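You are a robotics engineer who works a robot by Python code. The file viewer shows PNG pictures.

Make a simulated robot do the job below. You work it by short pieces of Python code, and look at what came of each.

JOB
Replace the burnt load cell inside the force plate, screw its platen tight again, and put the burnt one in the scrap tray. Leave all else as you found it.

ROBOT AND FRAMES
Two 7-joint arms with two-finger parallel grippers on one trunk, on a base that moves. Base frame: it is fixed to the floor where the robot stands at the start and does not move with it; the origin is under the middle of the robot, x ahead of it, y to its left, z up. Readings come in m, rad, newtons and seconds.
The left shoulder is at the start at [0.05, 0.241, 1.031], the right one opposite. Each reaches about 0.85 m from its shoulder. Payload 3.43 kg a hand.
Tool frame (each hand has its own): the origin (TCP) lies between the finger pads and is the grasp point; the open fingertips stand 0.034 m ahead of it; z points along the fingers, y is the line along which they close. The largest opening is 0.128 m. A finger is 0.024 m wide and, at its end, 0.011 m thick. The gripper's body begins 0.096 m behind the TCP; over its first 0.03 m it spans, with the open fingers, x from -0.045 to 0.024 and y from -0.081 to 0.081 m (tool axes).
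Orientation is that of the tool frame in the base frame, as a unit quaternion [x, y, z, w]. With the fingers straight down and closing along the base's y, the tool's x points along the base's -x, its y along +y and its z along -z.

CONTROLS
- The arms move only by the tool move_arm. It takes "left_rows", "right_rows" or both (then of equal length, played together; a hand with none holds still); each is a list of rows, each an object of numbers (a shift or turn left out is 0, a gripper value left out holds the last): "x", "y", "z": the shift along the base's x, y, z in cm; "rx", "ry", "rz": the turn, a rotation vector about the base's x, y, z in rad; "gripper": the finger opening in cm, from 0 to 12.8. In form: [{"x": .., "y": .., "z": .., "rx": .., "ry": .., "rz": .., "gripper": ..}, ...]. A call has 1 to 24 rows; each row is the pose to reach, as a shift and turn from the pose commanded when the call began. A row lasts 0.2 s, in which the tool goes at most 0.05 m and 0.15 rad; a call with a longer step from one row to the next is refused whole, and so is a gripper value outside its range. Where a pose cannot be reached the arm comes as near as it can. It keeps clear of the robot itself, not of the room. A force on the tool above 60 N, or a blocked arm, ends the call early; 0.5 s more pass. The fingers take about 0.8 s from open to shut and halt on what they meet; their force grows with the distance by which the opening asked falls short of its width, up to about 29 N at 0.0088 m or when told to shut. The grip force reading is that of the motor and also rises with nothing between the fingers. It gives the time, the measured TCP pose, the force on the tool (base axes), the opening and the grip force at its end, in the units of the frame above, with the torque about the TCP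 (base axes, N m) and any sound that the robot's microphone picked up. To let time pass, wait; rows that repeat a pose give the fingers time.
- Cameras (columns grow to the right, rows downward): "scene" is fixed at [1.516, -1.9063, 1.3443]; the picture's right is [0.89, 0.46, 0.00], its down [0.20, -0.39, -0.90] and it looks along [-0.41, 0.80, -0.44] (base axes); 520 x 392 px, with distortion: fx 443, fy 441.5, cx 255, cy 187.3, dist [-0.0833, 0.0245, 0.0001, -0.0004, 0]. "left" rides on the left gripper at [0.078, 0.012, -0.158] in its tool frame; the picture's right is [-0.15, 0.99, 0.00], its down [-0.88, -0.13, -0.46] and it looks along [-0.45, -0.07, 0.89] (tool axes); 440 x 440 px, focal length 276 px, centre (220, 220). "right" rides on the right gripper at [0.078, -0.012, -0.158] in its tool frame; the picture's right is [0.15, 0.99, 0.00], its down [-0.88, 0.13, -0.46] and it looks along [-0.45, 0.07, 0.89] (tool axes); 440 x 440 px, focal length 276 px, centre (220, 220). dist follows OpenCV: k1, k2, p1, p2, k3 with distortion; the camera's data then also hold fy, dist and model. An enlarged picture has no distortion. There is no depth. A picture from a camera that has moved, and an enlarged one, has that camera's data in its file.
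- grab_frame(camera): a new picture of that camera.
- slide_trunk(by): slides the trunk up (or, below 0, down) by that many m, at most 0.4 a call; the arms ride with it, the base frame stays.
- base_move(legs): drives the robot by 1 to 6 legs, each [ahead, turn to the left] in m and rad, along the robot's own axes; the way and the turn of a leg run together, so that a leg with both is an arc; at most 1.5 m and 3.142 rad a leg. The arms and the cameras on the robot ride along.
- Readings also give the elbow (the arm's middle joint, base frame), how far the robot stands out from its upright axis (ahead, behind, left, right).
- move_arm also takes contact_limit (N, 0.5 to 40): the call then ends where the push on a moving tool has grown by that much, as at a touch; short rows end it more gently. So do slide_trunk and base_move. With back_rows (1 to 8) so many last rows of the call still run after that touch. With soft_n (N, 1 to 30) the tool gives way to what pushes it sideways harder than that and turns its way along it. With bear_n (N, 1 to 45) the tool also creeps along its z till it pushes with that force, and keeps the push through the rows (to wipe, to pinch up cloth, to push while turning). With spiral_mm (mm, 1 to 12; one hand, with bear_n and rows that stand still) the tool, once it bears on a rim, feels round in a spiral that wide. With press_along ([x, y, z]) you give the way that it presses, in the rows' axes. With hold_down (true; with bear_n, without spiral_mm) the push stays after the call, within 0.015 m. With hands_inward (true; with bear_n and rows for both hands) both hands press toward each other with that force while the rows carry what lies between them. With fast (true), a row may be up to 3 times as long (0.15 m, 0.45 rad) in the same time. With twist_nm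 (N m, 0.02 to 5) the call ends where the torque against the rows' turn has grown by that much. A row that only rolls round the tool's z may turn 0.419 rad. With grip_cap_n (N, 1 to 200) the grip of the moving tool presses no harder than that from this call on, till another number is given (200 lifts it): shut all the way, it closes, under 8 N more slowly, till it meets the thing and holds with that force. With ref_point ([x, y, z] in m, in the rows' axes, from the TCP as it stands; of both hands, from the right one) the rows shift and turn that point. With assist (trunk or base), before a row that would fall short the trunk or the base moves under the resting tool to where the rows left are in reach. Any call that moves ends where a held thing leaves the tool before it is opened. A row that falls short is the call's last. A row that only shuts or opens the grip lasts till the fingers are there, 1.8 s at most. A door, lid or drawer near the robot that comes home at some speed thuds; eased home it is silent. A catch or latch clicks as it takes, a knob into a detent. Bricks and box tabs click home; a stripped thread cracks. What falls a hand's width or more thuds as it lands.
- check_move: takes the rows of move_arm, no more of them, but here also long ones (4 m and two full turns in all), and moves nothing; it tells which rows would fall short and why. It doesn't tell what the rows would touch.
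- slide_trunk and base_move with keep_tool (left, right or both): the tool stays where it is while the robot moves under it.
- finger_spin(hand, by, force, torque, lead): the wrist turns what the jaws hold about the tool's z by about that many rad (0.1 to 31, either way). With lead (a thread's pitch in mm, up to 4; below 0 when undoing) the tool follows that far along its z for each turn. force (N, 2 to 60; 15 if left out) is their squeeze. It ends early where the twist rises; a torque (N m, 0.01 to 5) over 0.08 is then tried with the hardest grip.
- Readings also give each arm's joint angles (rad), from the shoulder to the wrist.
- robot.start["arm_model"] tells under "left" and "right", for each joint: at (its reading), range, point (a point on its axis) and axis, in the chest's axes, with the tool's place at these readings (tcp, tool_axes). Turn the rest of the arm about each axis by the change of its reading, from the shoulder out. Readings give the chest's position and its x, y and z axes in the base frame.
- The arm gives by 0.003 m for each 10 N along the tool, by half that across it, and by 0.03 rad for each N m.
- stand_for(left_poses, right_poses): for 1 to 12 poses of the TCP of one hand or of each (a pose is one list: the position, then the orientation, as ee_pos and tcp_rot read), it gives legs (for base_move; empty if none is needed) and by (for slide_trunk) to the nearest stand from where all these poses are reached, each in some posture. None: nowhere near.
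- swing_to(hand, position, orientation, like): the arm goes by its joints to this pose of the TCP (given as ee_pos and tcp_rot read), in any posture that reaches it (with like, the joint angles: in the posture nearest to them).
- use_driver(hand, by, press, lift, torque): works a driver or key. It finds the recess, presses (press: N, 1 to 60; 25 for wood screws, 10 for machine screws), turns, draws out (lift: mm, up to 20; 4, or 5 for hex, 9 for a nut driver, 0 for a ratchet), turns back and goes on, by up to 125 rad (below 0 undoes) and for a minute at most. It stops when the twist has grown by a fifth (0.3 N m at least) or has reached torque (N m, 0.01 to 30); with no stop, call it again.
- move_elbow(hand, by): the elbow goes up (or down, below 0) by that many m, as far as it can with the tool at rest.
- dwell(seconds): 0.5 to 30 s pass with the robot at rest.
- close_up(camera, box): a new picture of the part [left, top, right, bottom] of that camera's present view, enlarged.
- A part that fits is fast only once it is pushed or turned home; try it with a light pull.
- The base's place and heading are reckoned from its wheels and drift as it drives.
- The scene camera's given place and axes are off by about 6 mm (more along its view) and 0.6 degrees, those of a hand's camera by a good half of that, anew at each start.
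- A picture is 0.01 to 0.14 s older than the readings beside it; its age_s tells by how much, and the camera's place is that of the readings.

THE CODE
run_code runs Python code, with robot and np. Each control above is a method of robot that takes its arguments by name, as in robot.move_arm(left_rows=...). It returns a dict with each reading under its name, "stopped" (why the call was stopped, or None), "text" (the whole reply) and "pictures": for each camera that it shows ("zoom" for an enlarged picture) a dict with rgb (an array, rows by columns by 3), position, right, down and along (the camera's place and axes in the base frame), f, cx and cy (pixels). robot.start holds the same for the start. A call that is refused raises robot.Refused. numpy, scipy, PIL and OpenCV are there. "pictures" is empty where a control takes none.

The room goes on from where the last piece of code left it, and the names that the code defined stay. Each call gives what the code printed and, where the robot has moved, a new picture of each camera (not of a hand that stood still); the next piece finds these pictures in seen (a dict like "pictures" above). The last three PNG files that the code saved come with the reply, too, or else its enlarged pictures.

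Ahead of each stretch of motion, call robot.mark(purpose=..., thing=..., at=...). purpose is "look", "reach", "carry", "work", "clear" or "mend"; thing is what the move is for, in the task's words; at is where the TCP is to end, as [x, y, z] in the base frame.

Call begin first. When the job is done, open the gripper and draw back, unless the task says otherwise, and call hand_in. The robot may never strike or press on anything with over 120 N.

Request:
begin()

```text
The code runs in /workdir/runs/start0.
clock: 0.0
left_ee_pos: [0.4883, 0.1681, 1.0402]
left_tcp_rot: [0.001, 1.0, 0.0, 0.001]
left_force: [0.3, 0.4, -0.8]
left_ft_torque: [-0.01, -0.01, 0.0]
left_opening: 0.1282
left_grasp_force: 0.0
left_joint angles: [1.979, 0.494, -1.401, 1.319, -1.29, 2.0, -2.224]
left_elbow: [0.3082, 0.3714, 1.1464]
right_ee_pos: [0.3995, -0.186, 0.9798]
right_tcp_rot: [0.0, 1.0, 0.0, 0.0]
right_force: [0.2, 0.0, -0.3]
right_ft_torque: [0.0, 0.0, -0.01]
right_opening: 0.128
right_grasp_force: 0.0
right_joint angles: [1.754, 0.723, -1.185, 1.852, -1.274, 2.011, -1.92]
right_elbow: [0.2895, -0.435, 1.0801]
trunk travel left (down, up): [-0.203, 0.198]
robot x, y, heading: [-0.0021, -0.0017, 0.001]
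stands out: [0.535, 0.28, 0.439, 0.501]
chest position: [0.0005, -0.0001, 1.0313]
chest axes: [[1.0, 0.0, 0.0], [0.0, 1.0, 0.0], [0.0, 0.0, 1.0]]
at 0 s; pictures: scene, right, left
```

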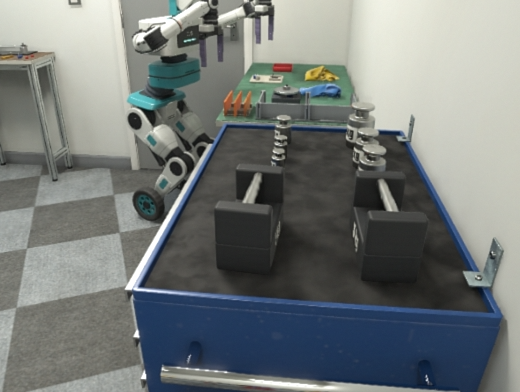

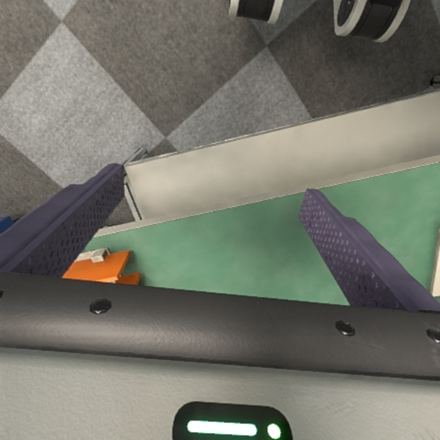

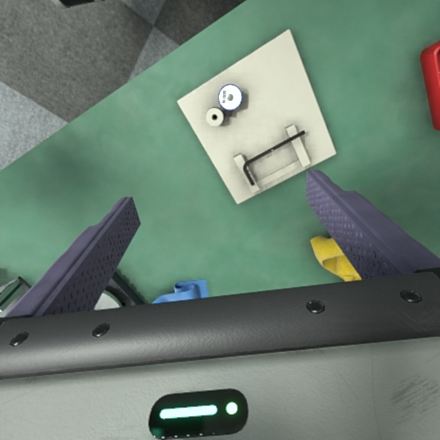

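```python
from PIL import Image
import cv2
print(robot.start.keys())
print(robot.start['text'])
for k,p in robot.start['pictures'].items():
    print(k,{a:b for a,b in p.items() if a!='rgb'})
print(robot.start['arm_model'])
r=robot.close_up(camera='scene',box=[210,45,360,135])
print(r['text'])
print({a:b for a,b in r['pictures']['zoom'].items() if a!='rgb'}, r['pictures']['zoom']['rgb'].shape)
r=robot.close_up(camera='left',box=[170,20,350,210])
```

```text
dict_keys(['stopped', 'text', 'clock', 'left_ee_pos', 'left_tcp_rot', 'left_force', 'left_ft_torque', 'left_opening', 'left_grasp_force', 'left_joint angles', 'left_elbow', 'right_ee_pos', 'right_tcp_rot', 'right_force', 'right_ft_torque', 'right_opening', 'right_grasp_force', 'right_joint angles', 'right_elbow', 'trunk travel left (down, up)', 'robot x, y, heading', 'stands out', 'chest position', 'chest axes', 'pictures', 'arm_model'])
clock: 0.0
left_ee_pos: [0.4883, 0.1681, 1.0402]
left_tcp_rot: [0.001, 1.0, 0.0, 0.001]
left_force: [0.3, 0.4, -0.8]
left_ft_torque: [-0.01, -0.01, 0.0]
left_opening: 0.1282
left_grasp_force: 0.0
left_joint angles: [1.979, 0.494, -1.401, 1.319, -1.29, 2.0, -2.224]
left_elbow: [0.3082, 0.3714, 1.1464]
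right_ee_pos: [0.3995, -0.186, 0.9798]
right_tcp_rot: [0.0, 1.0, 0.0, 0.0]
right_force: [0.2, 0.0, -0.3]
right_ft_torque: [0.0, 0.0, -0.01]
right_opening: 0.128
right_grasp_force: 0.0
right_joint angles: [1.754, 0.723, -1.185, 1.852, -1.274, 2.011, -1.92]
right_elbow: [0.2895, -0.435, 1.0801]
trunk travel left (down, up): [-0.203, 0.198]
robot x, y, heading: [-0.0021, -0.0017, 0.001]
stands out: [0.535, 0.28, 0.439, 0.501]
chest position: [0.0005, -0.0001, 1.0313]
chest axes: [[1.0, 0.0, 0.0], [0.0, 1.0, 0.0], [0.0, 0.0, 1.0]]
scene {'position': array([ 1.516 , -1.9063,  1.3443]), 'right': array([0.888 , 0.4598, 0.    ]), 'down': array([ 0.2016, -0.3894, -0.8987]), 'along': array([-0.4132,  0.7981, -0.4385]), 'f': 443.0, 'cx': 255.0, 'cy': 187.3, 'fy': 441.5, 'dist': array([-0.0833,  0.0245,  0.0001, -0.0004,  0.    ]), 'model': 'radial', 'age_s': 0.029}
right {'position': array([ 0.3228, -0.1969,  1.1402]), 'right': array([-0.1455,  0.9893, -0.0011]), 'down': array([0.8808, 0.1301, 0.4553]), 'along': array([ 0.4505,  0.0653, -0.8904]), 'f': 276.2, 'cx': 220.0, 'cy': 220.0, 'age_s': 0.041}
left {'position': array([0.4099, 0.1786, 1.198 ]), 'right': array([1.442e-01, 9.896e-01, 2.000e-04]), 'down': array([ 0.8799, -0.1283,  0.4575]), 'along': array([ 0.4527, -0.0657, -0.8892]), 'f': 276.2, 'cx': 220.0, 'cy': 220.0, 'age_s': 0.018}
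{'left': {'at': [1.97885, 0.49445, -1.40167, 1.31982, -1.2891, 1.99945, -2.22303], 'range': [[-1.15192, 2.96706], [-0.40143, 2.56563], [-2.56563, 2.56563], [0.03491, 2.51327], [-2.86234, 2.86234], [-2.00713, 2.00713], [-3.00197, 3.00197]], 'point': [[0.05, 0.1768, 0.0], [0.05, 0.2412, 0.0], [0.1251, 0.2853, 0.0325], [0.3077, 0.3709, 0.1151], [0.3745, 0.315, 0.1601], [0.4871, 0.1676, 0.2451], [0.4872, 0.1676, 0.1901]], 'axis': [[0.0, -1.0, 0.0], [-0.3969, 0.0, 0.9179], [-0.808, -0.4745, -0.3493], [0.4645, -0.1482, -0.8731], [-0.5518, 0.7227, -0.4163], [0.7945, 0.6073, 0.0012], [-0.0013, -0.0002, 1.0]], 'slides': [False, False, False, False, False, False, False], 'tcp': [0.4874, 0.1676, 0.0091], 'tool_axes': [[-1.0, -0.0005, -0.0013], [-0.0005, 1.0, 0.0002], [0.0013, 0.0002, -1.0]]}, 'right': {'at': [1.75371, 0.72309, -1.18473, 1.8511, -1.27426, 2.00992, -1.91969], 'range': [[-1.15192, 2.96706], [-0.40143, 2.56563], [-2.56563, 2.56563], [0.03491, 2.51327], [-2.86234, 2.86234], [-2.00713, 2.00713], [-3.00197, 3.00197]], 'point': [[0.05, -0.1767, 0.0], [0.05, -0.2411, 0.0], [0.1186, -0.3027, 0.0127], [0.2892, -0.4324, 0.0519], [0.3361, -0.3596, 0.098], [0.3992, -0.1861, 0.1848], [0.3992, -0.1861, 0.1298]], 'axis': [[0.0, -1.0, 0.0], [0.1819, 0.0, -0.9833], [0.7372, -0.6617, 0.1364], [-0.4135, -0.2823, 0.8657], [0.3095, 0.8505, 0.4252], [-0.9397, 0.3419, 0.0001], [-0.0001, 0.0, -1.0]], 'slides': [False, False, False, False, False, False, False], 'tcp': [0.3992, -0.1861, -0.0512], 'tool_axes': [[-1.0, 0.0001, 0.0001], [0.0001, 1.0, 0.0], [-0.0001, 0.0, -1.0]]}}
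3.43 times; it has an f, cx and cy of its own
{'position': array([ 1.516 , -1.9063,  1.3443]), 'right': array([0.888 , 0.4598, 0.    ]), 'down': array([ 0.2016, -0.3894, -0.8987]), 'along': array([-0.4132,  0.7981, -0.4385]), 'f': 1517.5, 'cx': 155.3, 'cy': 533.5, 'age_s': 0.029} (392, 520, 3)
at 0 s; pictures: 002_zoom.png, 003_zoom.png
```

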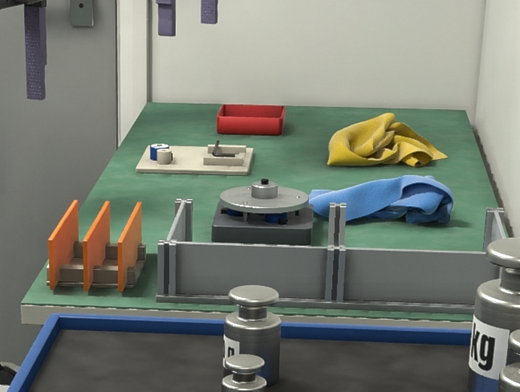

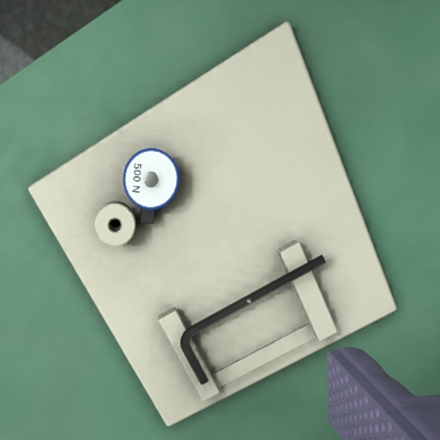

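```python
Z={}
def zoom(cam,box,name=None):
    r=robot.close_up(camera=cam,box=box)
    p=r['pictures']['zoom']
    if name: Z[name]=p
    return p
zoom('scene',[262,78,312,116],'s_plate')
zoom('scene',[243,60,293,98],'s_board')
zoom('left',[50,230,170,350],'l_plate')
```

```text
at 0 s; pictures: 004_zoom.png, 005_zoom.png, 006_zoom.png
```

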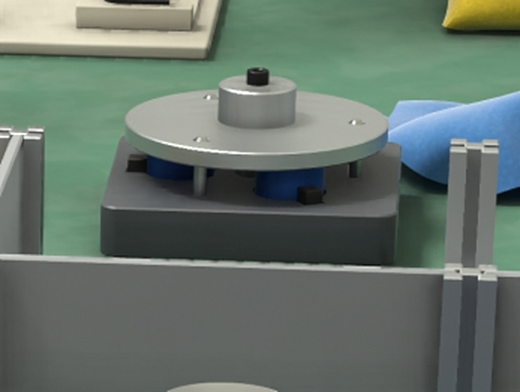

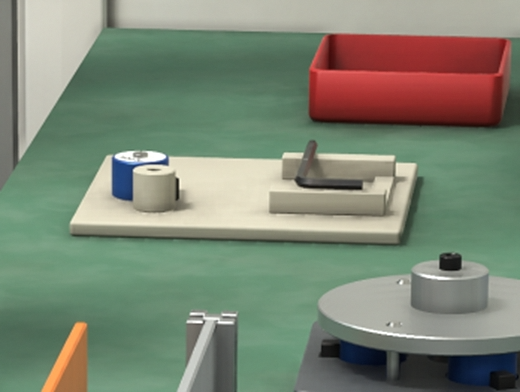

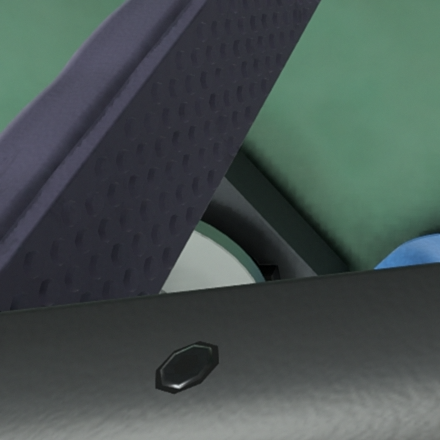

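```python
zoom('left',[190,70,264,144],'l_cell')
zoom('left',[226,112,322,208],'l_key')
zoom('scene',[110,0,370,230],'s_robot')
```

```text
at 0 s; pictures: 007_zoom.png, 008_zoom.png, 009_zoom.png
```

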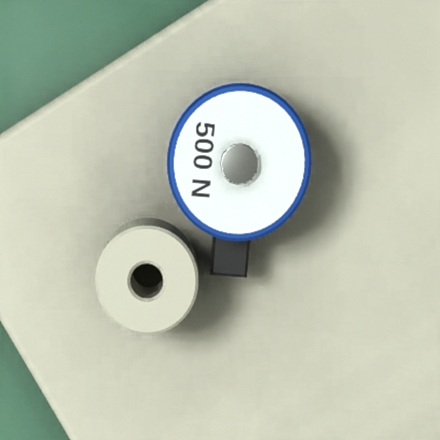

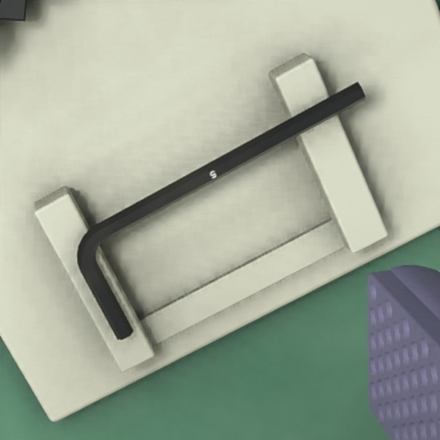

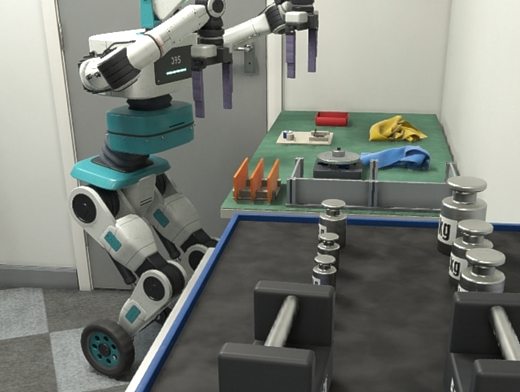

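```python
from scipy.spatial.transform import Rotation as R
np.set_printoptions(precision=4,suppress=True,linewidth=150)
def ray(p,u,v):
    if 'dist' in p and p.get('dist') is not None:
        K=np.array([[p['f'],0,p['cx']],[0,p.get('fy',p['f']),p['cy']],[0,0,1.]])
        x,y=cv2.undistortPoints(np.array([[[u,v]]],float),K,np.array(p['dist']))[0,0]
    else:
        x=(u-p['cx'])/p['f'];y=(v-p['cy'])/p.get('fy',p['f'])
    d=np.array(p['along'])+x*np.array(p['right'])+y*np.array(p['down'])
    return np.array(p['position']),d/np.linalg.norm(d)
def onz(p,u,v,z):
    o,d=ray(p,u,v);return o+d*(z-o[2])/d[2]
def tri(*obs):
    A=np.zeros((3,3));b=np.zeros(3);rs=[]
    for p,u,v in obs:
        o,d=ray(p,u,v);M=np.eye(3)-np.outer(d,d);A+=M;b+=M@o;rs.append((o,M))
    X=np.linalg.solve(A,b)
    return X,[round(float(np.linalg.norm(M@(X-o))),4) for o,M in rs]
def proj(p,X):
    d=np.array(X)-np.array(p['position']);z=d@np.array(p['along'])
    return np.array([p['cx']+p['f']*(d@np.array(p['right']))/z,p['cy']+p.get('fy',p['f'])*(d@np.array(p['down']))/z]).T
L0=robot.start['pictures']['left'];S0=robot.start['pictures']['scene'];R0=robot.start['pictures']['right']
print('cell button',tri((Z['l_cell'],240,162),(Z['s_board'],140,153)))
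print('holder',tri((Z['l_cell'],145,280),(Z['s_board'],154,170)))
print('key long end',tri((Z['l_key'],362,91),(Z['s_board'],312,143)))
print('key short end',tri((Z['l_key'],125,336),(Z['s_board'],362,185)))
for n,a,b in [('b1',(177,101),(70,224)),('b2',(240,204),(402,231)),('b3',(337,154),(416,163)),('b4',(290,29),(109,156))]:
    print(n,tri((L0,*a),(Z['s_board'],*b)))
for z in (0.78,0.8,0.82,0.84): print(z,onz(Z['s_plate'],258,70,z))
```

```text
cell button (array([0.4341, 0.1892, 0.8586]), [0.0038, 0.0038])
holder (array([0.4528, 0.1682, 0.8555]), [0.004, 0.004])
key long end (array([0.4888, 0.2762, 0.8512]), [0.0072, 0.0072])
key short end (array([0.5498, 0.2078, 0.8476]), [0.0072, 0.0072])
b1 (array([0.4289, 0.1245, 0.8342]), [0.0021, 0.0021])
b2 (array([0.5821, 0.1873, 0.8312]), [0.0072, 0.0072])
b3 (array([0.5281, 0.3235, 0.8344]), [0.0083, 0.0083])
b4 (array([0.3777, 0.262 , 0.8385]), [0.0038, 0.0038])
0.78 [0.5376 0.3714 0.78  ]
0.8 [0.5723 0.2906 0.8   ]
0.82 [0.607  0.2099 0.82  ]
0.84 [0.6417 0.1292 0.84  ]
at 0 s; pictures: none, as the robot has not moved
```

```python
zs=zoom('scene',[210,45,360,135],'s_all')
zt=0.826
for n,uv in [('base nl',(102,252)),('base nr',(395,264))]:
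    print(n,onz(Z['s_plate'],*uv,zt))
for z in (0.88,0.89,0.9,0.91): print(z,onz(Z['s_plate'],258,70,z))
for n,uv in [('table near l',(22,304)),('table far l',(147,103)),('table far r',(468,110)),('tray nl',(218,133)),('tray nr',(282,135)),('fence nl',(160,300)),('fence mid',(335,305)),('orange',(50,290)),('orange2',(140,288)),('blue l',(312,212)),('blue r',(452,222)),('yel l',(328,163)),('yel r',(447,160))]:
    print(n,onz(zs,*uv,zt))
for n,uv in [('edge1',(0,170)),('edge2',(245,0)),('tray',(422,48)),('tray2',(434,126)),('base',(115,271)),('base2',(143,304)),('blue',(205,280)),('yel',(310,238)),('fence',(20,280))]:
    print(n,onz(L0,*uv,zt))
for n,uv in [('edge1',(100,236)),('edge2',(439,163)),('orange',(130,251))]:
    print(n,onz(R0,*uv,zt))
zoom('right',[0,100,260,330],'r_a')
zoom('left',[0,220,110,330],'l_f')
```

```text
base nl [ 0.6967 -0.1646  0.826 ]
base nr [ 0.8176 -0.1241  0.826 ]
0.88 [ 0.711  -0.0323  0.88  ]
0.89 [ 0.7283 -0.0726  0.89  ]
0.9 [ 0.7457 -0.113   0.9   ]
0.91 [ 0.763  -0.1533  0.91  ]
table near l [ 0.6224 -0.5075  0.826 ]
table far l [0.174  0.6522 0.826 ]
table far r [0.7249 0.8593 0.826 ]
tray nl [0.4097 0.462  0.826 ]
tray nr [0.5127 0.4964 0.826 ]
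fence nl [ 0.7538 -0.4225  0.826 ]
fence mid [ 0.9375 -0.3486  0.826 ]
orange [ 0.6228 -0.4469  0.826 ]
orange2 [ 0.7118 -0.3918  0.826 ]
blue l [0.7551 0.0325 0.826 ]
blue r [0.9427 0.0686 0.826 ]
yel l [0.6611 0.3306 0.826 ]
yel r [0.8192 0.4367 0.826 ]
edge1 [ 0.4782 -0.1393  0.826 ]
edge2 [0.3401 0.216  0.826 ]
tray [0.4131 0.4124 0.826 ]
tray2 [0.5042 0.4438 0.826 ]
base [ 0.6689 -0.0366  0.826 ]
base2 [ 0.7472 -0.0101  0.826 ]
blue [0.7095 0.1092 0.826 ]
yel [0.651  0.2861 0.826 ]
fence [ 0.6639 -0.2029  0.826 ]
edge1 [ 0.5283 -0.3268  0.826 ]
edge2 [0.3717 0.0655 0.826 ]
orange [ 0.5463 -0.2877  0.826 ]
at 0 s; pictures: 010_zoom.png, 011_zoom.png, 012_zoom.png
```

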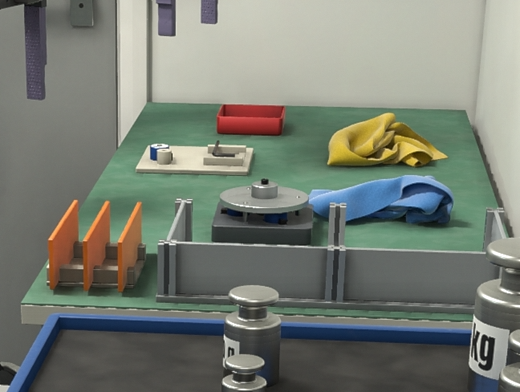

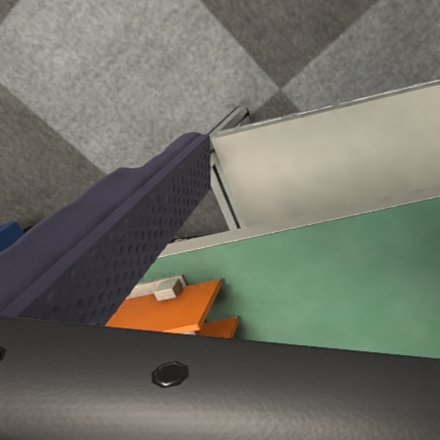

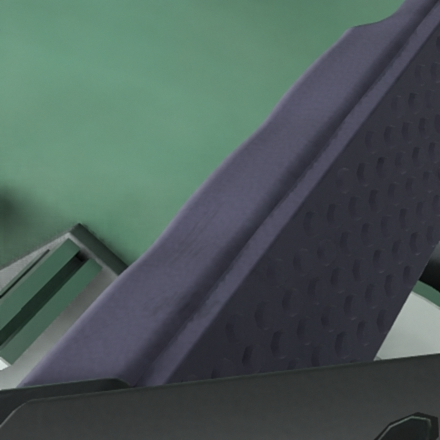

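```python
def save(p,name,scale=2,gamma=1.0):
    a=p['rgb'] if isinstance(p,dict) else p
    a=(255*(a/255.)**gamma).astype(np.uint8)
    im=Image.fromarray(a);im=im.resize((int(im.width*scale),int(im.height*scale)),Image.BICUBIC);im.save(name)
p=zoom('left',[232,148,276,192],'l_key1');save(p,'a.png',2,0.5)
p=zoom('left',[272,116,316,160],'l_key2');save(p,'b.png',2,0.5)
p=zoom('scene',[266,69,286,84],'s_key');save(p,'c.png',2,0.6)
```

```text
at 0 s; pictures: a.png, b.png, c.png
```

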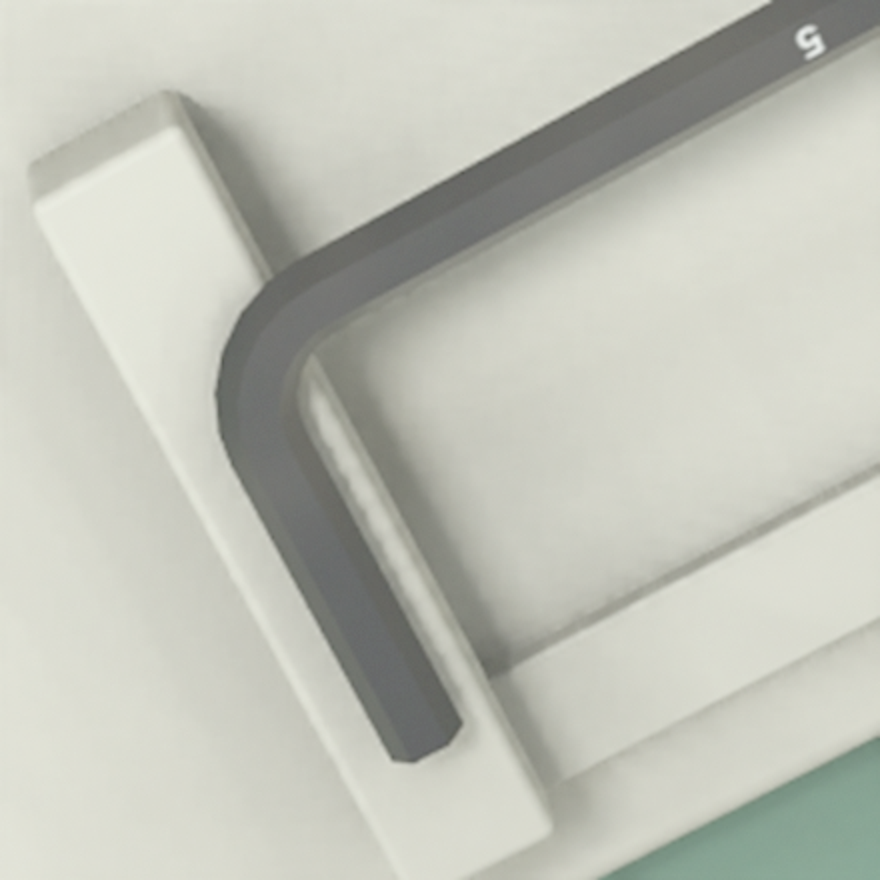

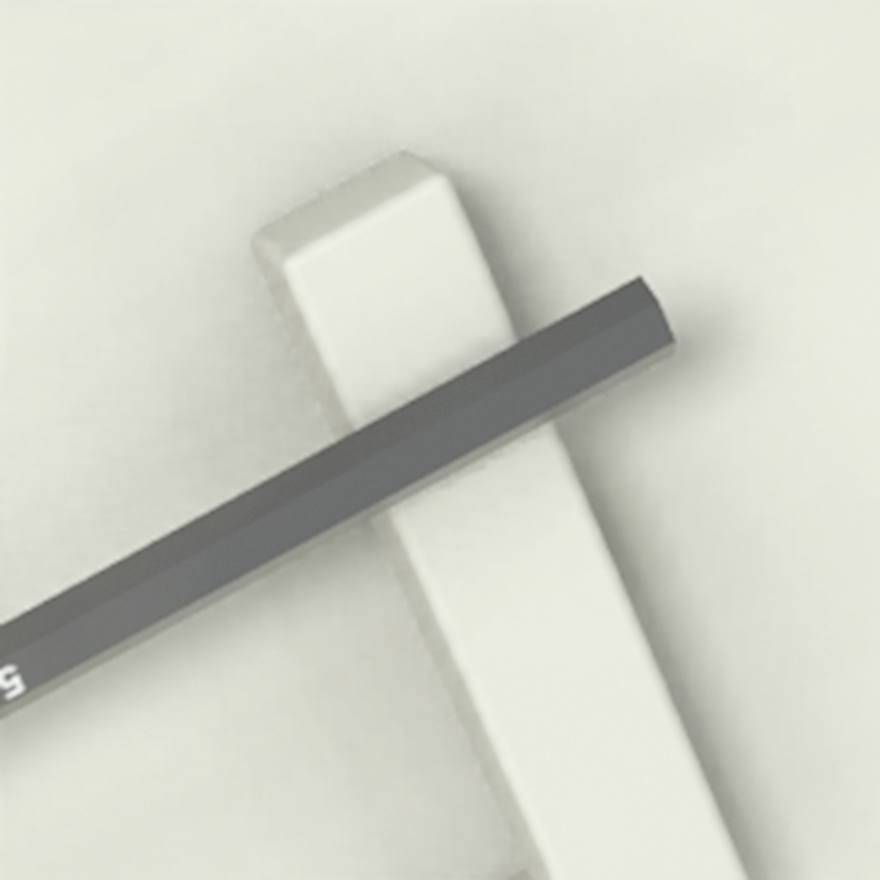

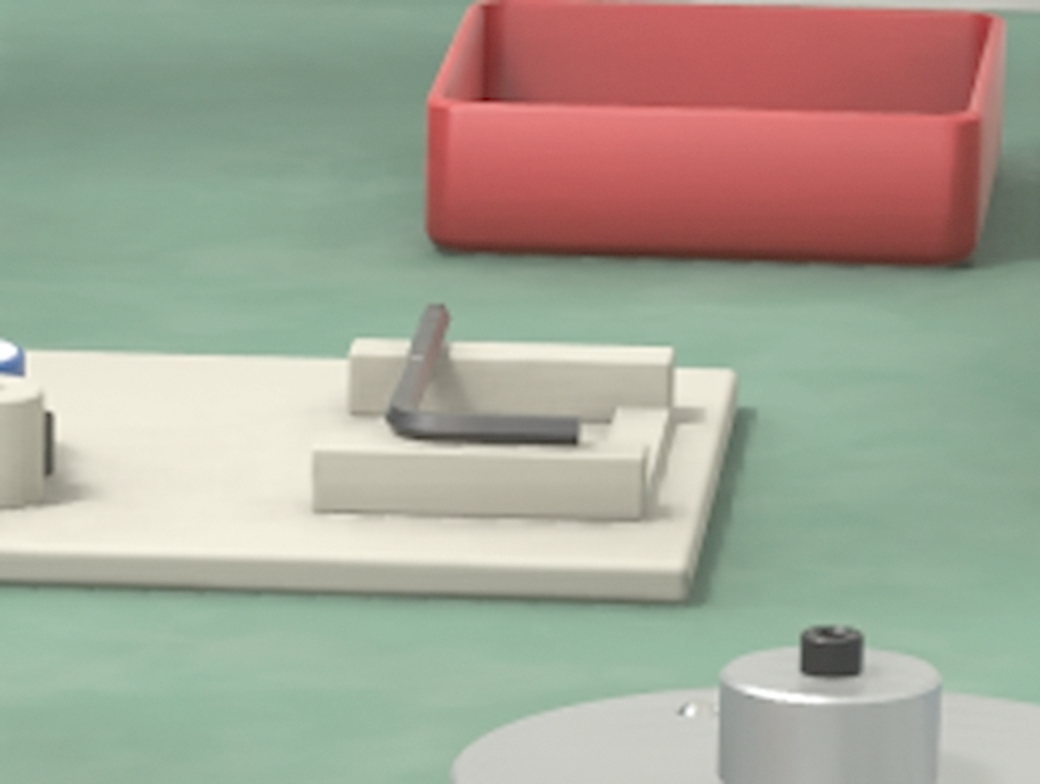

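```python
p=zoom('scene',[188,26,238,68],'s_fing');save(p,'a.png',2,0.7)
p=zoom('left',[70,180,160,270],'l_f1');a=p['rgb']
p=zoom('left',[290,155,380,245],'l_f2');save(np.hstack([a,p['rgb']]),'b.png',1.5,0.7)
p=zoom('right',[60,145,150,235],'r_f1');a=p['rgb']
p=zoom('right',[285,175,375,265],'r_f2');save(np.hstack([a,p['rgb']]),'c.png',1.5,0.7)
```

```text
at 0 s; pictures: a.png, b.png, c.png
```

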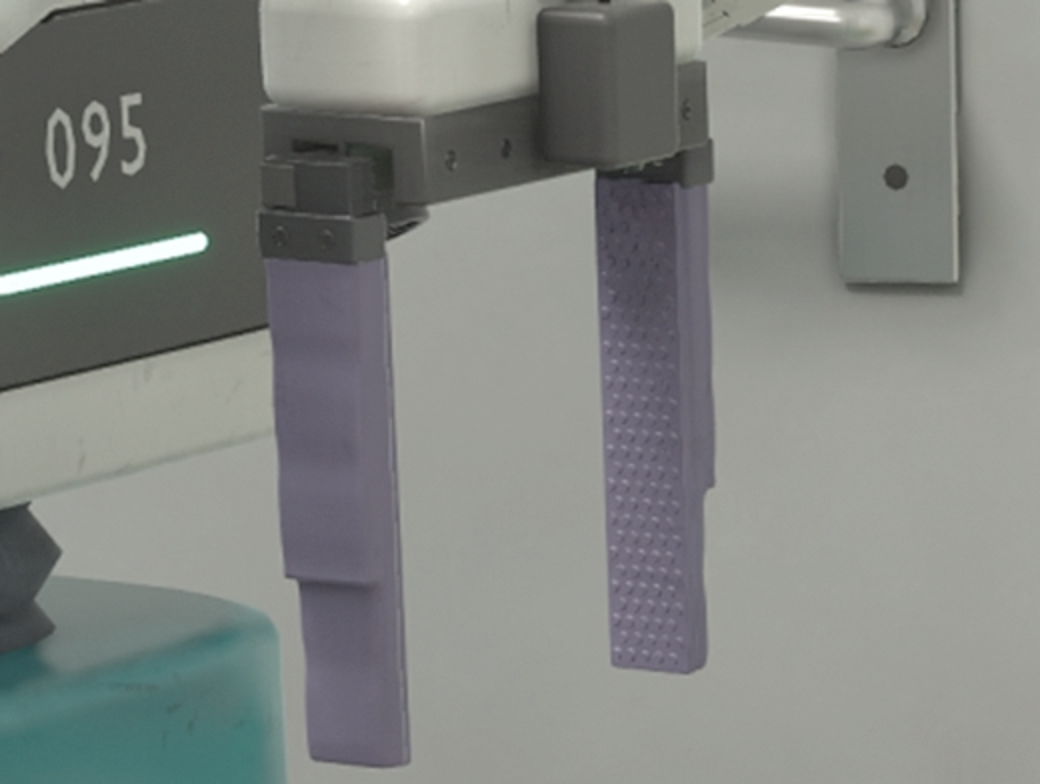

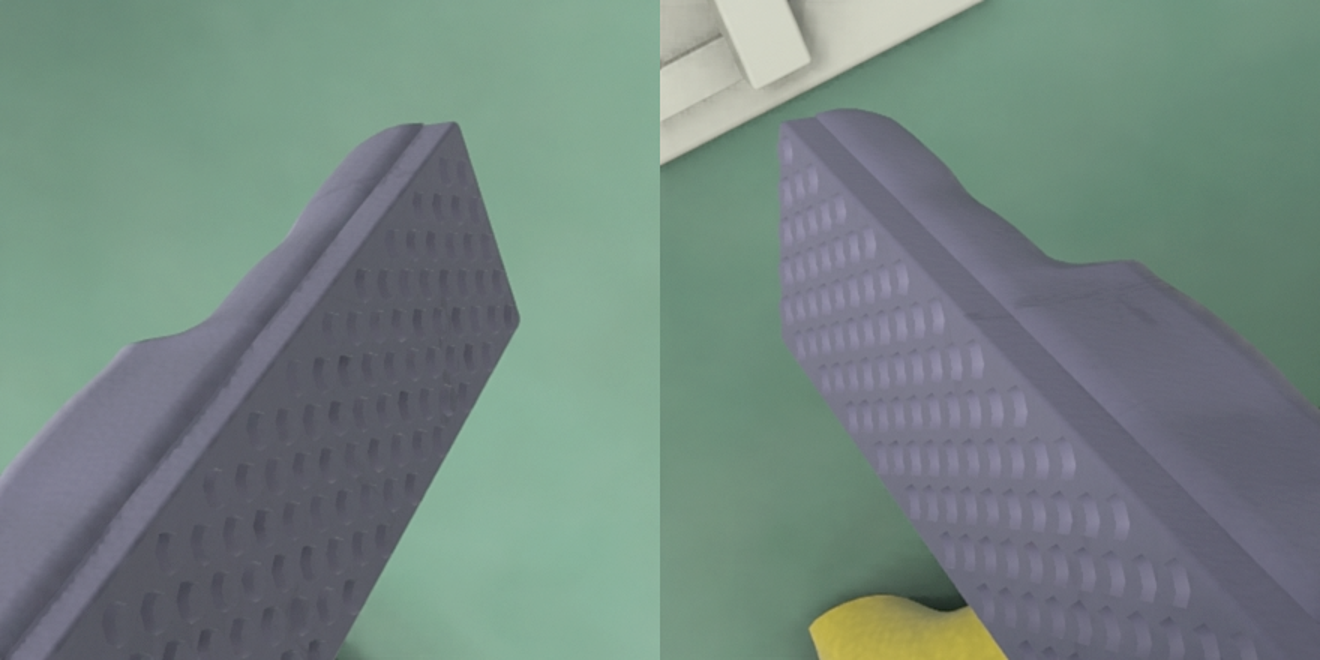

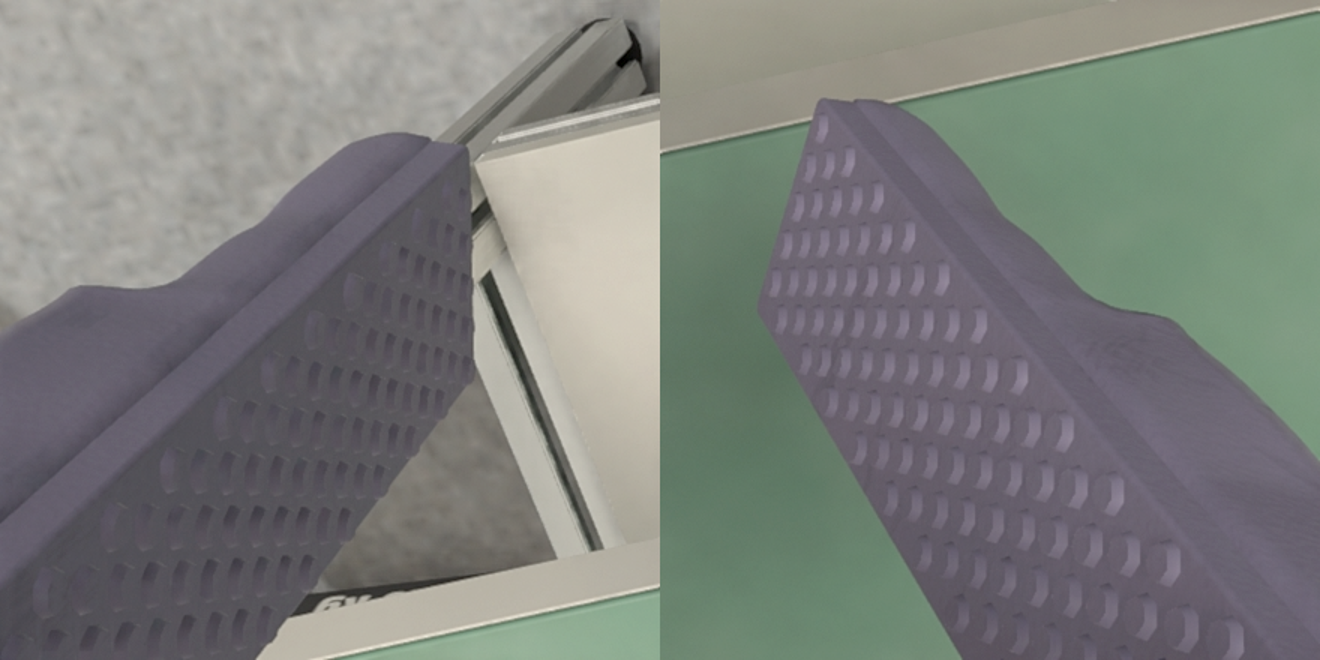

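```python
from scipy.optimize import least_squares
AM=robot.start['arm_model']
def fk(h,q,full=False):
    m=AM[h];Rm=np.eye(3);t=np.zeros(3);pts=[]
    for i in range(7):
        a=np.array(m['axis'][i]);a/=np.linalg.norm(a);p=np.array(m['point'][i])
        pts.append(Rm@p+t)
        Ri=R.from_rotvec(a*(q[i]-m['at'][i])).as_matrix()
        t=Rm@(p-Ri@p)+t;Rm=Rm@Ri
    P=Rm@np.array(m['tcp'])+t;T=Rm@np.array(m['tool_axes']).T
    return (P,T,pts) if full else (P,T)
def ik(h,P,T,chest,q0,w=0.003):
    cp,yaw=chest;Rc=R.from_euler('z',yaw).as_matrix()
    Pl=Rc.T@(np.array(P)-cp);Tl=Rc.T@T
    rg=np.array(AM[h]['range']);q0=np.clip(q0,rg[:,0]+1e-3,rg[:,1]-1e-3)
    def f(q):
        p,t=fk(h,q);return np.r_[(p-Pl),0.3*R.from_matrix(t@Tl.T).as_rotvec(),w*(q-q0)]
    s=least_squares(f,q0,bounds=(rg[:,0],rg[:,1]))
    return s.x,np.linalg.norm(s.fun[:6])
def frame(z,x=None,y=None):
    z=np.array(z,float);z/=np.linalg.norm(z)
    if x is not None:
        x=np.array(x,float);x=x-z*(x@z);x/=np.linalg.norm(x);y=np.cross(z,x)
    else:
        y=np.array(y,float);y=y-z*(y@z);y/=np.linalg.norm(y);x=np.cross(y,z)
    return np.c_[x,y,z]
az=lambda d:np.array([np.cos(np.radians(d)),np.sin(np.radians(d)),0.])
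ez=np.array([0,0,1.])
Rz=lambda d:R.from_euler('z',d,degrees=True).as_matrix()
down=lambda d:frame(-ez,x=-az(d))
qL=np.array(AM['left']['at']);qR=np.array(AM['right']['at'])
for cz in (1.03,1.13,1.2):
    ch=(np.array([0.157,0.03,cz]),0.375)
    print('chest z',cz)
    u=az(21.5);v=az(111.5)
    for sg in (1,-1):
        T=frame(0.5*u-0.866*ez,x=sg*v);P=np.array([0.503,0.24,0.85])-0.029*T[:,2]
        q,e=ik('left',P,T,ch,qL);print(' pick',sg,q,round(e,4))
        for a in (-80,-60,-30,0,20):
            l=az(a-90);T=frame(0.866*az(a)-0.5*ez,x=sg*l);P=np.array([0.72,-0.09,0.925])+0.045*l-0.029*T[:,2]
            q2,e=ik('left',P,T,ch,q);print('    use',a,q2,round(e,4))
    for n,P in [('plate',[0.72,-0.09,0.93]),('cell',[0.75,-0.09,0.895]),('holder',[0.453,0.168,0.92]),('spare',[0.434,0.189,0.875]),('tray',[0.43,0.45,0.875])]:
        q,e=ik('right',P,down(30),ch,qR);print(' ',n,q,round(e,4))
```

```text
chest z 1.03
 pick 1 [ 1.8335  0.4648 -1.6041  2.317  -1.844   1.6192 -2.8626] 0.0001
    use -80 [ 1.3713 -0.1595 -1.1553  1.1003 -1.3352  1.0078 -2.2788] 0.0001
    use -60 [ 1.2852 -0.1452 -1.1597  1.419  -1.9549  0.9067 -1.5605] 0.0001
    use -30 [ 1.151  -0.4014 -1.1553  1.4678 -2.7534  1.247  -0.8789] 0.0001
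    use 0 [ 1.6834 -0.4014 -1.57    1.4178 -2.5133  1.3131 -0.0402] 0.0668
    use 20 [ 1.7022 -0.4014 -1.5706  1.3976 -2.4876  1.4653  0.1262] 0.1291
 pick -1 [ 1.4203  0.4093 -1.2446  2.3172 -2.0346  1.9823  0.1352] 0.0001
    use -80 [ 1.1658 -0.2959 -0.7939  1.1005 -1.7425  1.2575  0.8718] 0.0001
    use -60 [ 0.9865 -0.3401 -0.8077  1.4191 -2.2663  1.2167  1.3705] 0.0001
    use -30 [ 1.1508 -0.4014 -1.1552  1.468  -2.7535  1.247   2.2625] 0.0002
    use 0 [ 1.5805 -0.4014 -1.4997  1.4141 -2.6021  1.3564  3.002 ] 0.0679
    use 20 [ 1.4361 -0.4014 -1.4031  1.4034 -2.7749  1.5507  3.002 ] 0.135
  plate [ 1.6644  0.9248 -1.269   1.5823 -1.5057  1.946  -2.6117] 0.0
  cell [ 1.6211  0.8994 -1.3228  1.483  -1.5642  1.8596 -2.7017] 0.0
  holder [ 1.7228  0.1553 -1.3043  1.8453 -1.3419  1.8046 -1.5531] 0.0
  spare [ 1.6385  0.0778 -1.3695  1.8462 -1.4479  1.7502 -1.504 ] 0.0
  tray [ 1.7894 -0.4014 -1.5703  1.013  -1.3657  1.441  -1.8715] 0.08
chest z 1.13
 pick 1 [ 1.7017  0.4134 -1.8844  2.3162 -2.155   1.4918 -2.7273] 0.0001
    use -80 [ 1.1645 -0.1599 -1.1818  1.071  -1.4224  0.9481 -2.4261] 0.0001
    use -60 [ 1.089  -0.1176 -1.2494  1.3938 -2.0504  0.7737 -1.6561] 0.0001
    use -30 [ 1.0362 -0.3168 -1.3598  1.4428 -2.8623  1.0597 -0.7516] 0.0002
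    use 0 [ 1.2989 -0.4014 -1.6122  1.3862 -2.8623  1.3148 -0.0958] 0.0657
    use 20 [ 1.3049 -0.4014 -1.6055  1.3737 -2.8623  1.4748  0.0727] 0.1282
 pick -1 [ 1.045   0.431  -1.3124  2.3164 -2.4749  1.9507 -0.0039] 0.0001
    use -80 [ 0.8891 -0.3628 -0.6649  1.0712 -1.9831  1.2899  0.6654] 0.0001
    use -60 [ 0.662  -0.3942 -0.7294  1.3941 -2.4468  1.1779  1.1006] 0.0001
    use -30 [ 1.0347 -0.3174 -1.3578  1.4425 -2.8623  1.0603  2.3872] 0.0004
    use 0 [ 1.2826 -0.4014 -1.5856  1.3803 -2.8623  1.3171  3.002 ] 0.0661
    use 20 [ 1.2531 -0.4014 -1.4882  1.3438 -2.8623  1.4724  3.002 ] 0.1345
  plate [ 1.4969  0.987  -1.3582  1.6745 -1.596   1.725  -2.609 ] 0.0
  cell [ 1.4561  0.9377 -1.4028  1.5385 -1.6411  1.6437 -2.6977] 0.0
  holder [ 1.5103  0.1763 -1.4319  1.928  -1.582   1.7115 -1.5436] 0.0
  spare [ 1.4242  0.0937 -1.5065  1.8798 -1.6948  1.6626 -1.5147] 0.0
  tray [ 1.5079 -0.4014 -1.5707  1.0326 -1.6438  1.4018 -1.855 ] 0.0787
chest z 1.2
 pick 1 [ 1.5908  0.3597 -2.0558  2.2397 -2.3596  1.4123 -2.6443] 0.0001
    use -80 [ 1.0302 -0.1902 -1.1701  0.9675 -1.459   0.9246 -2.5879] 0.0002
    use -60 [ 0.9861 -0.1116 -1.3219  1.3081 -2.0506  0.647  -1.7625] 0.0001
    use -30 [ 1.1986 -0.2955 -1.7031  1.3579 -2.8623  0.8636 -0.3649] 0.0005
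    use 0 [ 1.2559 -0.4014 -1.7429  1.3192 -2.8623  1.2198 -0.0038] 0.0697
    use 20 [ 1.2413 -0.4014 -1.7103  1.3118 -2.8623  1.3951  0.1449] 0.1305
 pick -1 [ 0.8893  0.4698 -1.4104  2.2399 -2.6941  1.8071 -0.0459] 0.0001
    use -80 [ 0.7898 -0.3695 -0.6578  0.9677 -2.0069  1.2222  0.4985] 0.0001
    use -60 [ 0.5446 -0.376  -0.7316  1.3083 -2.4474  1.0582  0.9495] 0.0001
    use -30 [ 1.1926 -0.2951 -1.6961  1.3574 -2.8623  0.8654  2.7664] 0.0008
    use 0 [ 1.2057 -0.4014 -1.6602  1.2939 -2.8623  1.2225  3.002 ] 0.0724
    use 20 [ 1.171  -0.4014 -1.5496  1.2632 -2.8623  1.3834  3.002 ] 0.1408
  plate [ 1.3881  0.9927 -1.4309  1.6752 -1.6711  1.5676 -2.6145] 0.0
  cell [ 1.3481  0.9266 -1.4643  1.5126 -1.6998  1.491  -2.7061] 0.0001
  holder [ 1.3672  0.1867 -1.5296  1.921  -1.7578  1.6415 -1.5668] 0.0
  spare [ 1.2843  0.1011 -1.6032  1.8388 -1.8617  1.5876 -1.5504] 0.0
  tray [ 1.313  -0.4014 -1.571   1.0045 -1.8357  1.3654 -1.8776] 0.0806
at 0 s; pictures: none, as the robot has not moved
```

```python
import time
t0=time.time()
u=az(21.5);v=az(111.5)
def ev(uu,vv,hd,cz):
    c=uu*u+vv*v+cz*ez;ch=(c,np.radians(hd));out=[]
    ok=[]
    q=np.array([1.1,-0.15,-1.1,1.3,-2,0.9,1.3])
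    for a in range(-120,21,10):
        l=az(a-90);T=frame(0.866*az(a)-0.5*ez,x=-l);P=np.array([0.72,-0.09,0.925])+0.045*l-0.029*T[:,2]
        q2,e=ik('left',P,T,ch,q)
        if e<0.002: ok.append(a)
    T=frame(0.5*u-0.866*ez,x=-v);P=np.array([0.503,0.24,0.85])-0.029*T[:,2]
    eLk=ik('left',P,T,ch,np.array([1.2,0.4,-1.3,2.3,-2.2,1.9,0]))[1]
    eRk=ik('right',P,T,ch,np.array([1.4,0.1,-1.5,1.8,-2.2,1.6,-2.8]))[1]
    eRt=ik('right',[0.43,0.45,0.875],down(30),ch,qR)[1]
    eRs=ik('right',[0.434,0.189,0.875],down(30),ch,qR)[1]
    eLp=ik('left',[0.75,-0.11,0.9],down(-30),ch,qL)[1]
    print(uu,vv,hd,'Lkey az',(min(ok),max(ok)) if ok else None,'Lpick %.3f Rpick %.3f Rtray %.3f Rspare %.3f Lplate %.3f'%(eLk,eRk,eRt,eRs,eLp))
for vv in (0.02,-0.04,-0.1,-0.16):
    for hd in (5,15,25):
        ev(0.17,vv,hd,1.08)
print(time.time()-t0)
```

```text
0.17 0.02 5 Lkey az (-110, -20) Lpick 0.000 Rpick 0.000 Rtray 0.114 Rspare 0.000 Lplate 0.101
0.17 0.02 15 Lkey az (-100, -30) Lpick 0.000 Rpick 0.000 Rtray 0.069 Rspare 0.000 Lplate 0.147
0.17 0.02 25 Lkey az (-80, -50) Lpick 0.000 Rpick 0.000 Rtray 0.022 Rspare 0.000 Lplate 0.194
0.17 -0.04 5 Lkey az (-120, -10) Lpick 0.026 Rpick 0.000 Rtray 0.161 Rspare 0.000 Lplate 0.057
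0.17 -0.04 15 Lkey az (-110, -20) Lpick 0.000 Rpick 0.000 Rtray 0.115 Rspare 0.000 Lplate 0.102
0.17 -0.04 25 Lkey az (-90, -30) Lpick 0.000 Rpick 0.000 Rtray 0.068 Rspare 0.000 Lplate 0.149
0.17 -0.1 5 Lkey az (-120, -10) Lpick 0.056 Rpick 0.024 Rtray 0.208 Rspare 0.005 Lplate 0.014
0.17 -0.1 15 Lkey az (-110, -10) Lpick 0.021 Rpick 0.000 Rtray 0.162 Rspare 0.000 Lplate 0.058
0.17 -0.1 25 Lkey az (-100, -10) Lpick 0.000 Rpick 0.000 Rtray 0.115 Rspare 0.000 Lplate 0.104
0.17 -0.16 5 Lkey az (-120, -10) Lpick 0.072 Rpick 0.071 Rtray 0.256 Rspare 0.052 Lplate 0.000
0.17 -0.16 15 Lkey az (-120, -10) Lpick 0.038 Rpick 0.033 Rtray 0.210 Rspare 0.011 Lplate 0.016
0.17 -0.16 25 Lkey az (-110, 0) Lpick 0.003 Rpick 0.000 Rtray 0.163 Rspare 0.000 Lplate 0.062
10.404394626617432
at 0 s; pictures: none, as the robot has not moved
```

```python
ST={'r':robot.start}
def upd(r,show=True):
    ST['r']={**ST['r'],**r}
    if show: print(r['text'])
    return r
def pose(h):
    r=ST['r'];return np.array(r[h+'_ee_pos']),R.from_quat(r[h+'_tcp_rot']).as_matrix()
for k,p in Z.items():
    if k[0] in 'lr': p['tcp']=pose('left' if k[0]=='l' else 'right')
L0['tcp']=pose('left');R0['tcp']=pose('right')
def zoom(cam,box,name=None):
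    r=robot.close_up(camera=cam,box=[float(b) for b in box])
    p=r['pictures']['zoom']
    if cam!='scene': p['tcp']=pose(cam)
    if name: Z[name]=p
    return p
print(proj(Z['s_robot'],[[0,0,0.8],[0.12,0,0.8],[0.2,0,0.8],[0.2,-0.14,0.35]]))
robot.mark(purpose='reach',thing='force plate and hex key',at=[0.60,-0.04,1.04])
upd(robot.slide_trunk(by=0.06),False)
upd(robot.base_move(legs=[[0.17,0.28]]))
```

```text
[[140.6287 147.1324]
 [171.1406 151.0984]
 [192.2115 153.8372]
 [175.7127 301.25  ]]
clock: 7.1
left_ee_pos: [0.5683, 0.2764, 1.1013]
left_tcp_rot: [-0.103, 0.995, 0.0, 0.001]
left_force: [0.8, 0.5, 0.6]
left_ft_torque: [0.0, -0.01, -0.01]
left_opening: 0.1282
left_grasp_force: 0.0
left_joint angles: [1.976, 0.494, -1.398, 1.319, -1.292, 2.002, -2.224]
left_elbow: [0.3531, 0.4405, 1.2063]
right_ee_pos: [0.5538, -0.0881, 1.0404]
right_tcp_rot: [-0.103, 0.995, 0.001, 0.0]
right_force: [0.3, 1.6, -0.1]
right_ft_torque: [0.02, 0.02, -0.01]
right_opening: 0.128
right_grasp_force: 0.0
right_joint angles: [1.754, 0.724, -1.185, 1.852, -1.274, 2.011, -1.92]
right_elbow: [0.4944, -0.3523, 1.1437]
trunk travel left (down, up): [-0.263, 0.138]
robot x, y, heading: [0.1289, 0.0112, 0.209]
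stands out: [0.535, 0.28, 0.439, 0.501]
chest position: [0.1255, 0.0121, 1.0913]
chest axes: [[0.9789, 0.2043, 0.0], [-0.2043, 0.9789, 0.0], [0.0, 0.0, 1.0]]
stops so far: 1
stopped in leg 1: the robot was blocked (the scanner: something stands in the base's way); the commanded pose is now the measured one
at 7 s; pictures: scene, right, left
```

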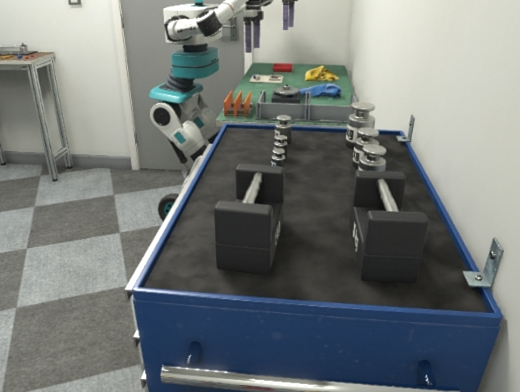

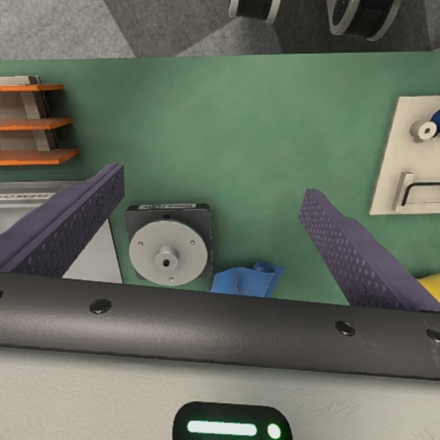

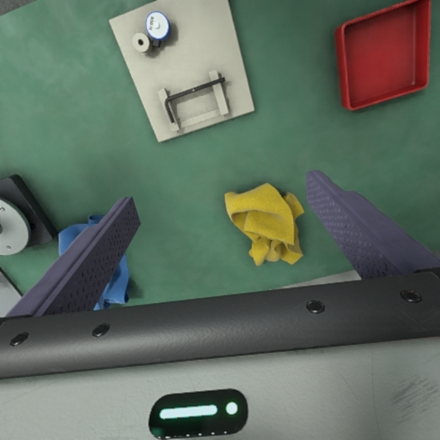

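```python
def keep(tag):
    for c in ('left','right','scene'):
        if c in seen:
            p=dict(seen[c])
            if c!='scene': p['tcp']=pose(c)
            Z[c[0]+tag]=p
keep('1')
p=zoom('right',[118,195,218,295],'r1_plate');save(p,'a.png',2,0.8)
p=zoom('right',[128,172,204,248],'r1_label');save(np.ascontiguousarray(p['rgb'][::-1,::-1]),'b.png',2,0.8)
p=zoom('right',[152,248,182,278],'r1_screw');save(p,'c.png',2,0.5)
```

```text
at 7 s; pictures: a.png, b.png, c.png
```

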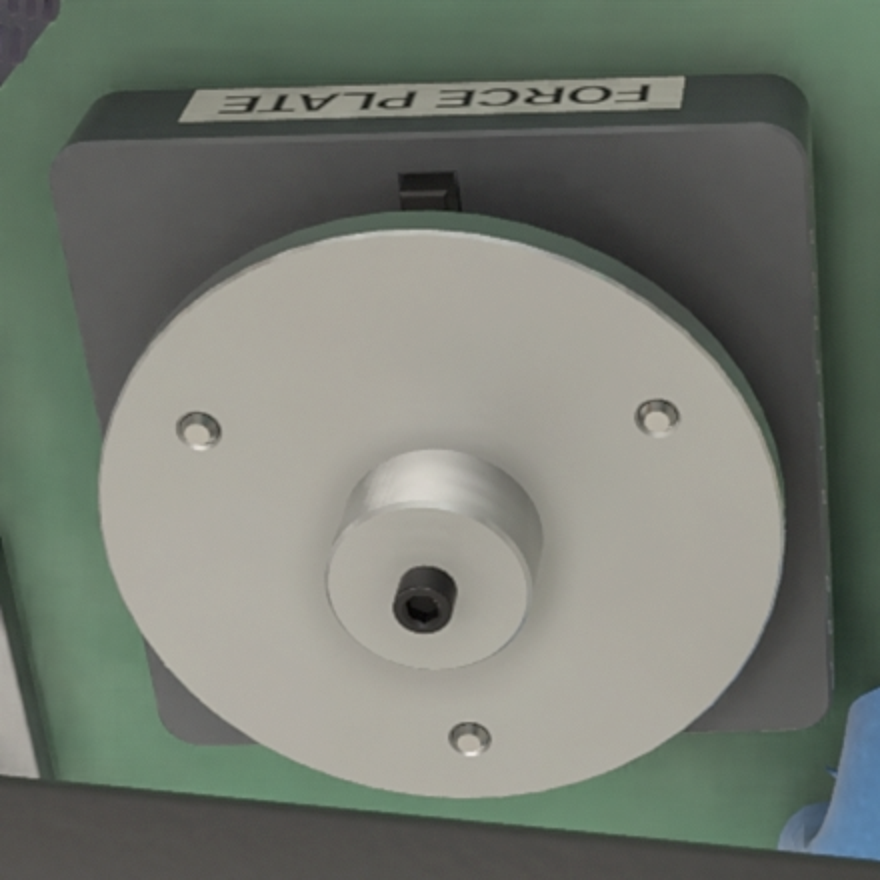

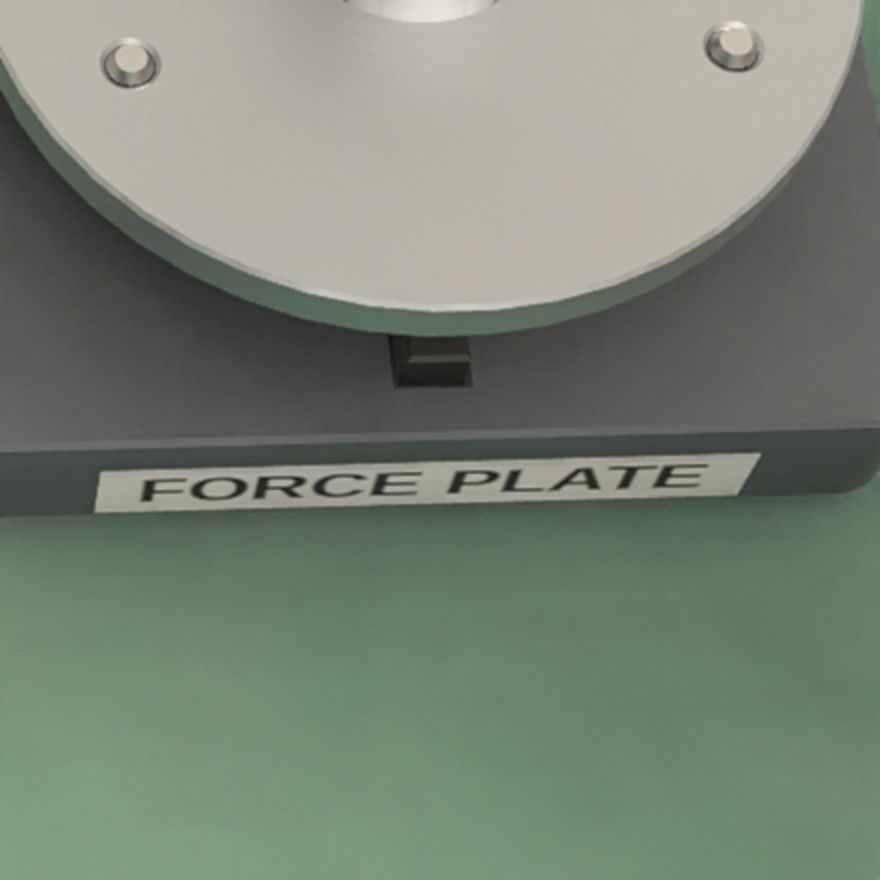

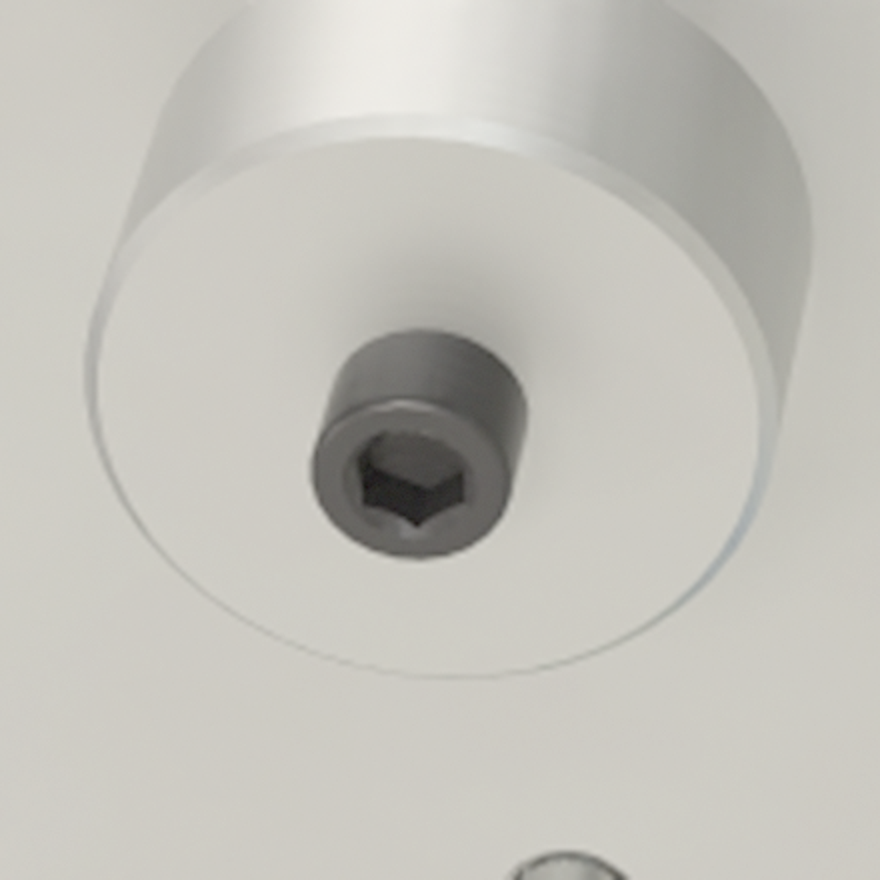

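```python
p=zoom('left',[150,60,240,150],'l1_key');save(p,'a.png',2,0.8)
p=zoom('left',[115,0,189,74],'l1_cell');a=p['rgb']
p=zoom('right',[366,90,440,164],'r1_cell');save(np.hstack([a,p['rgb']]),'b.png',1.5,1)
p=zoom('left',[0,170,90,260],'l1_plate');a=p['rgb']
p=zoom('right',[366,150,440,224],'r1_key');save(np.hstack([a,p['rgb']]),'c.png',1.5,0.8)
```

```text
at 7 s; pictures: a.png, b.png, c.png
```

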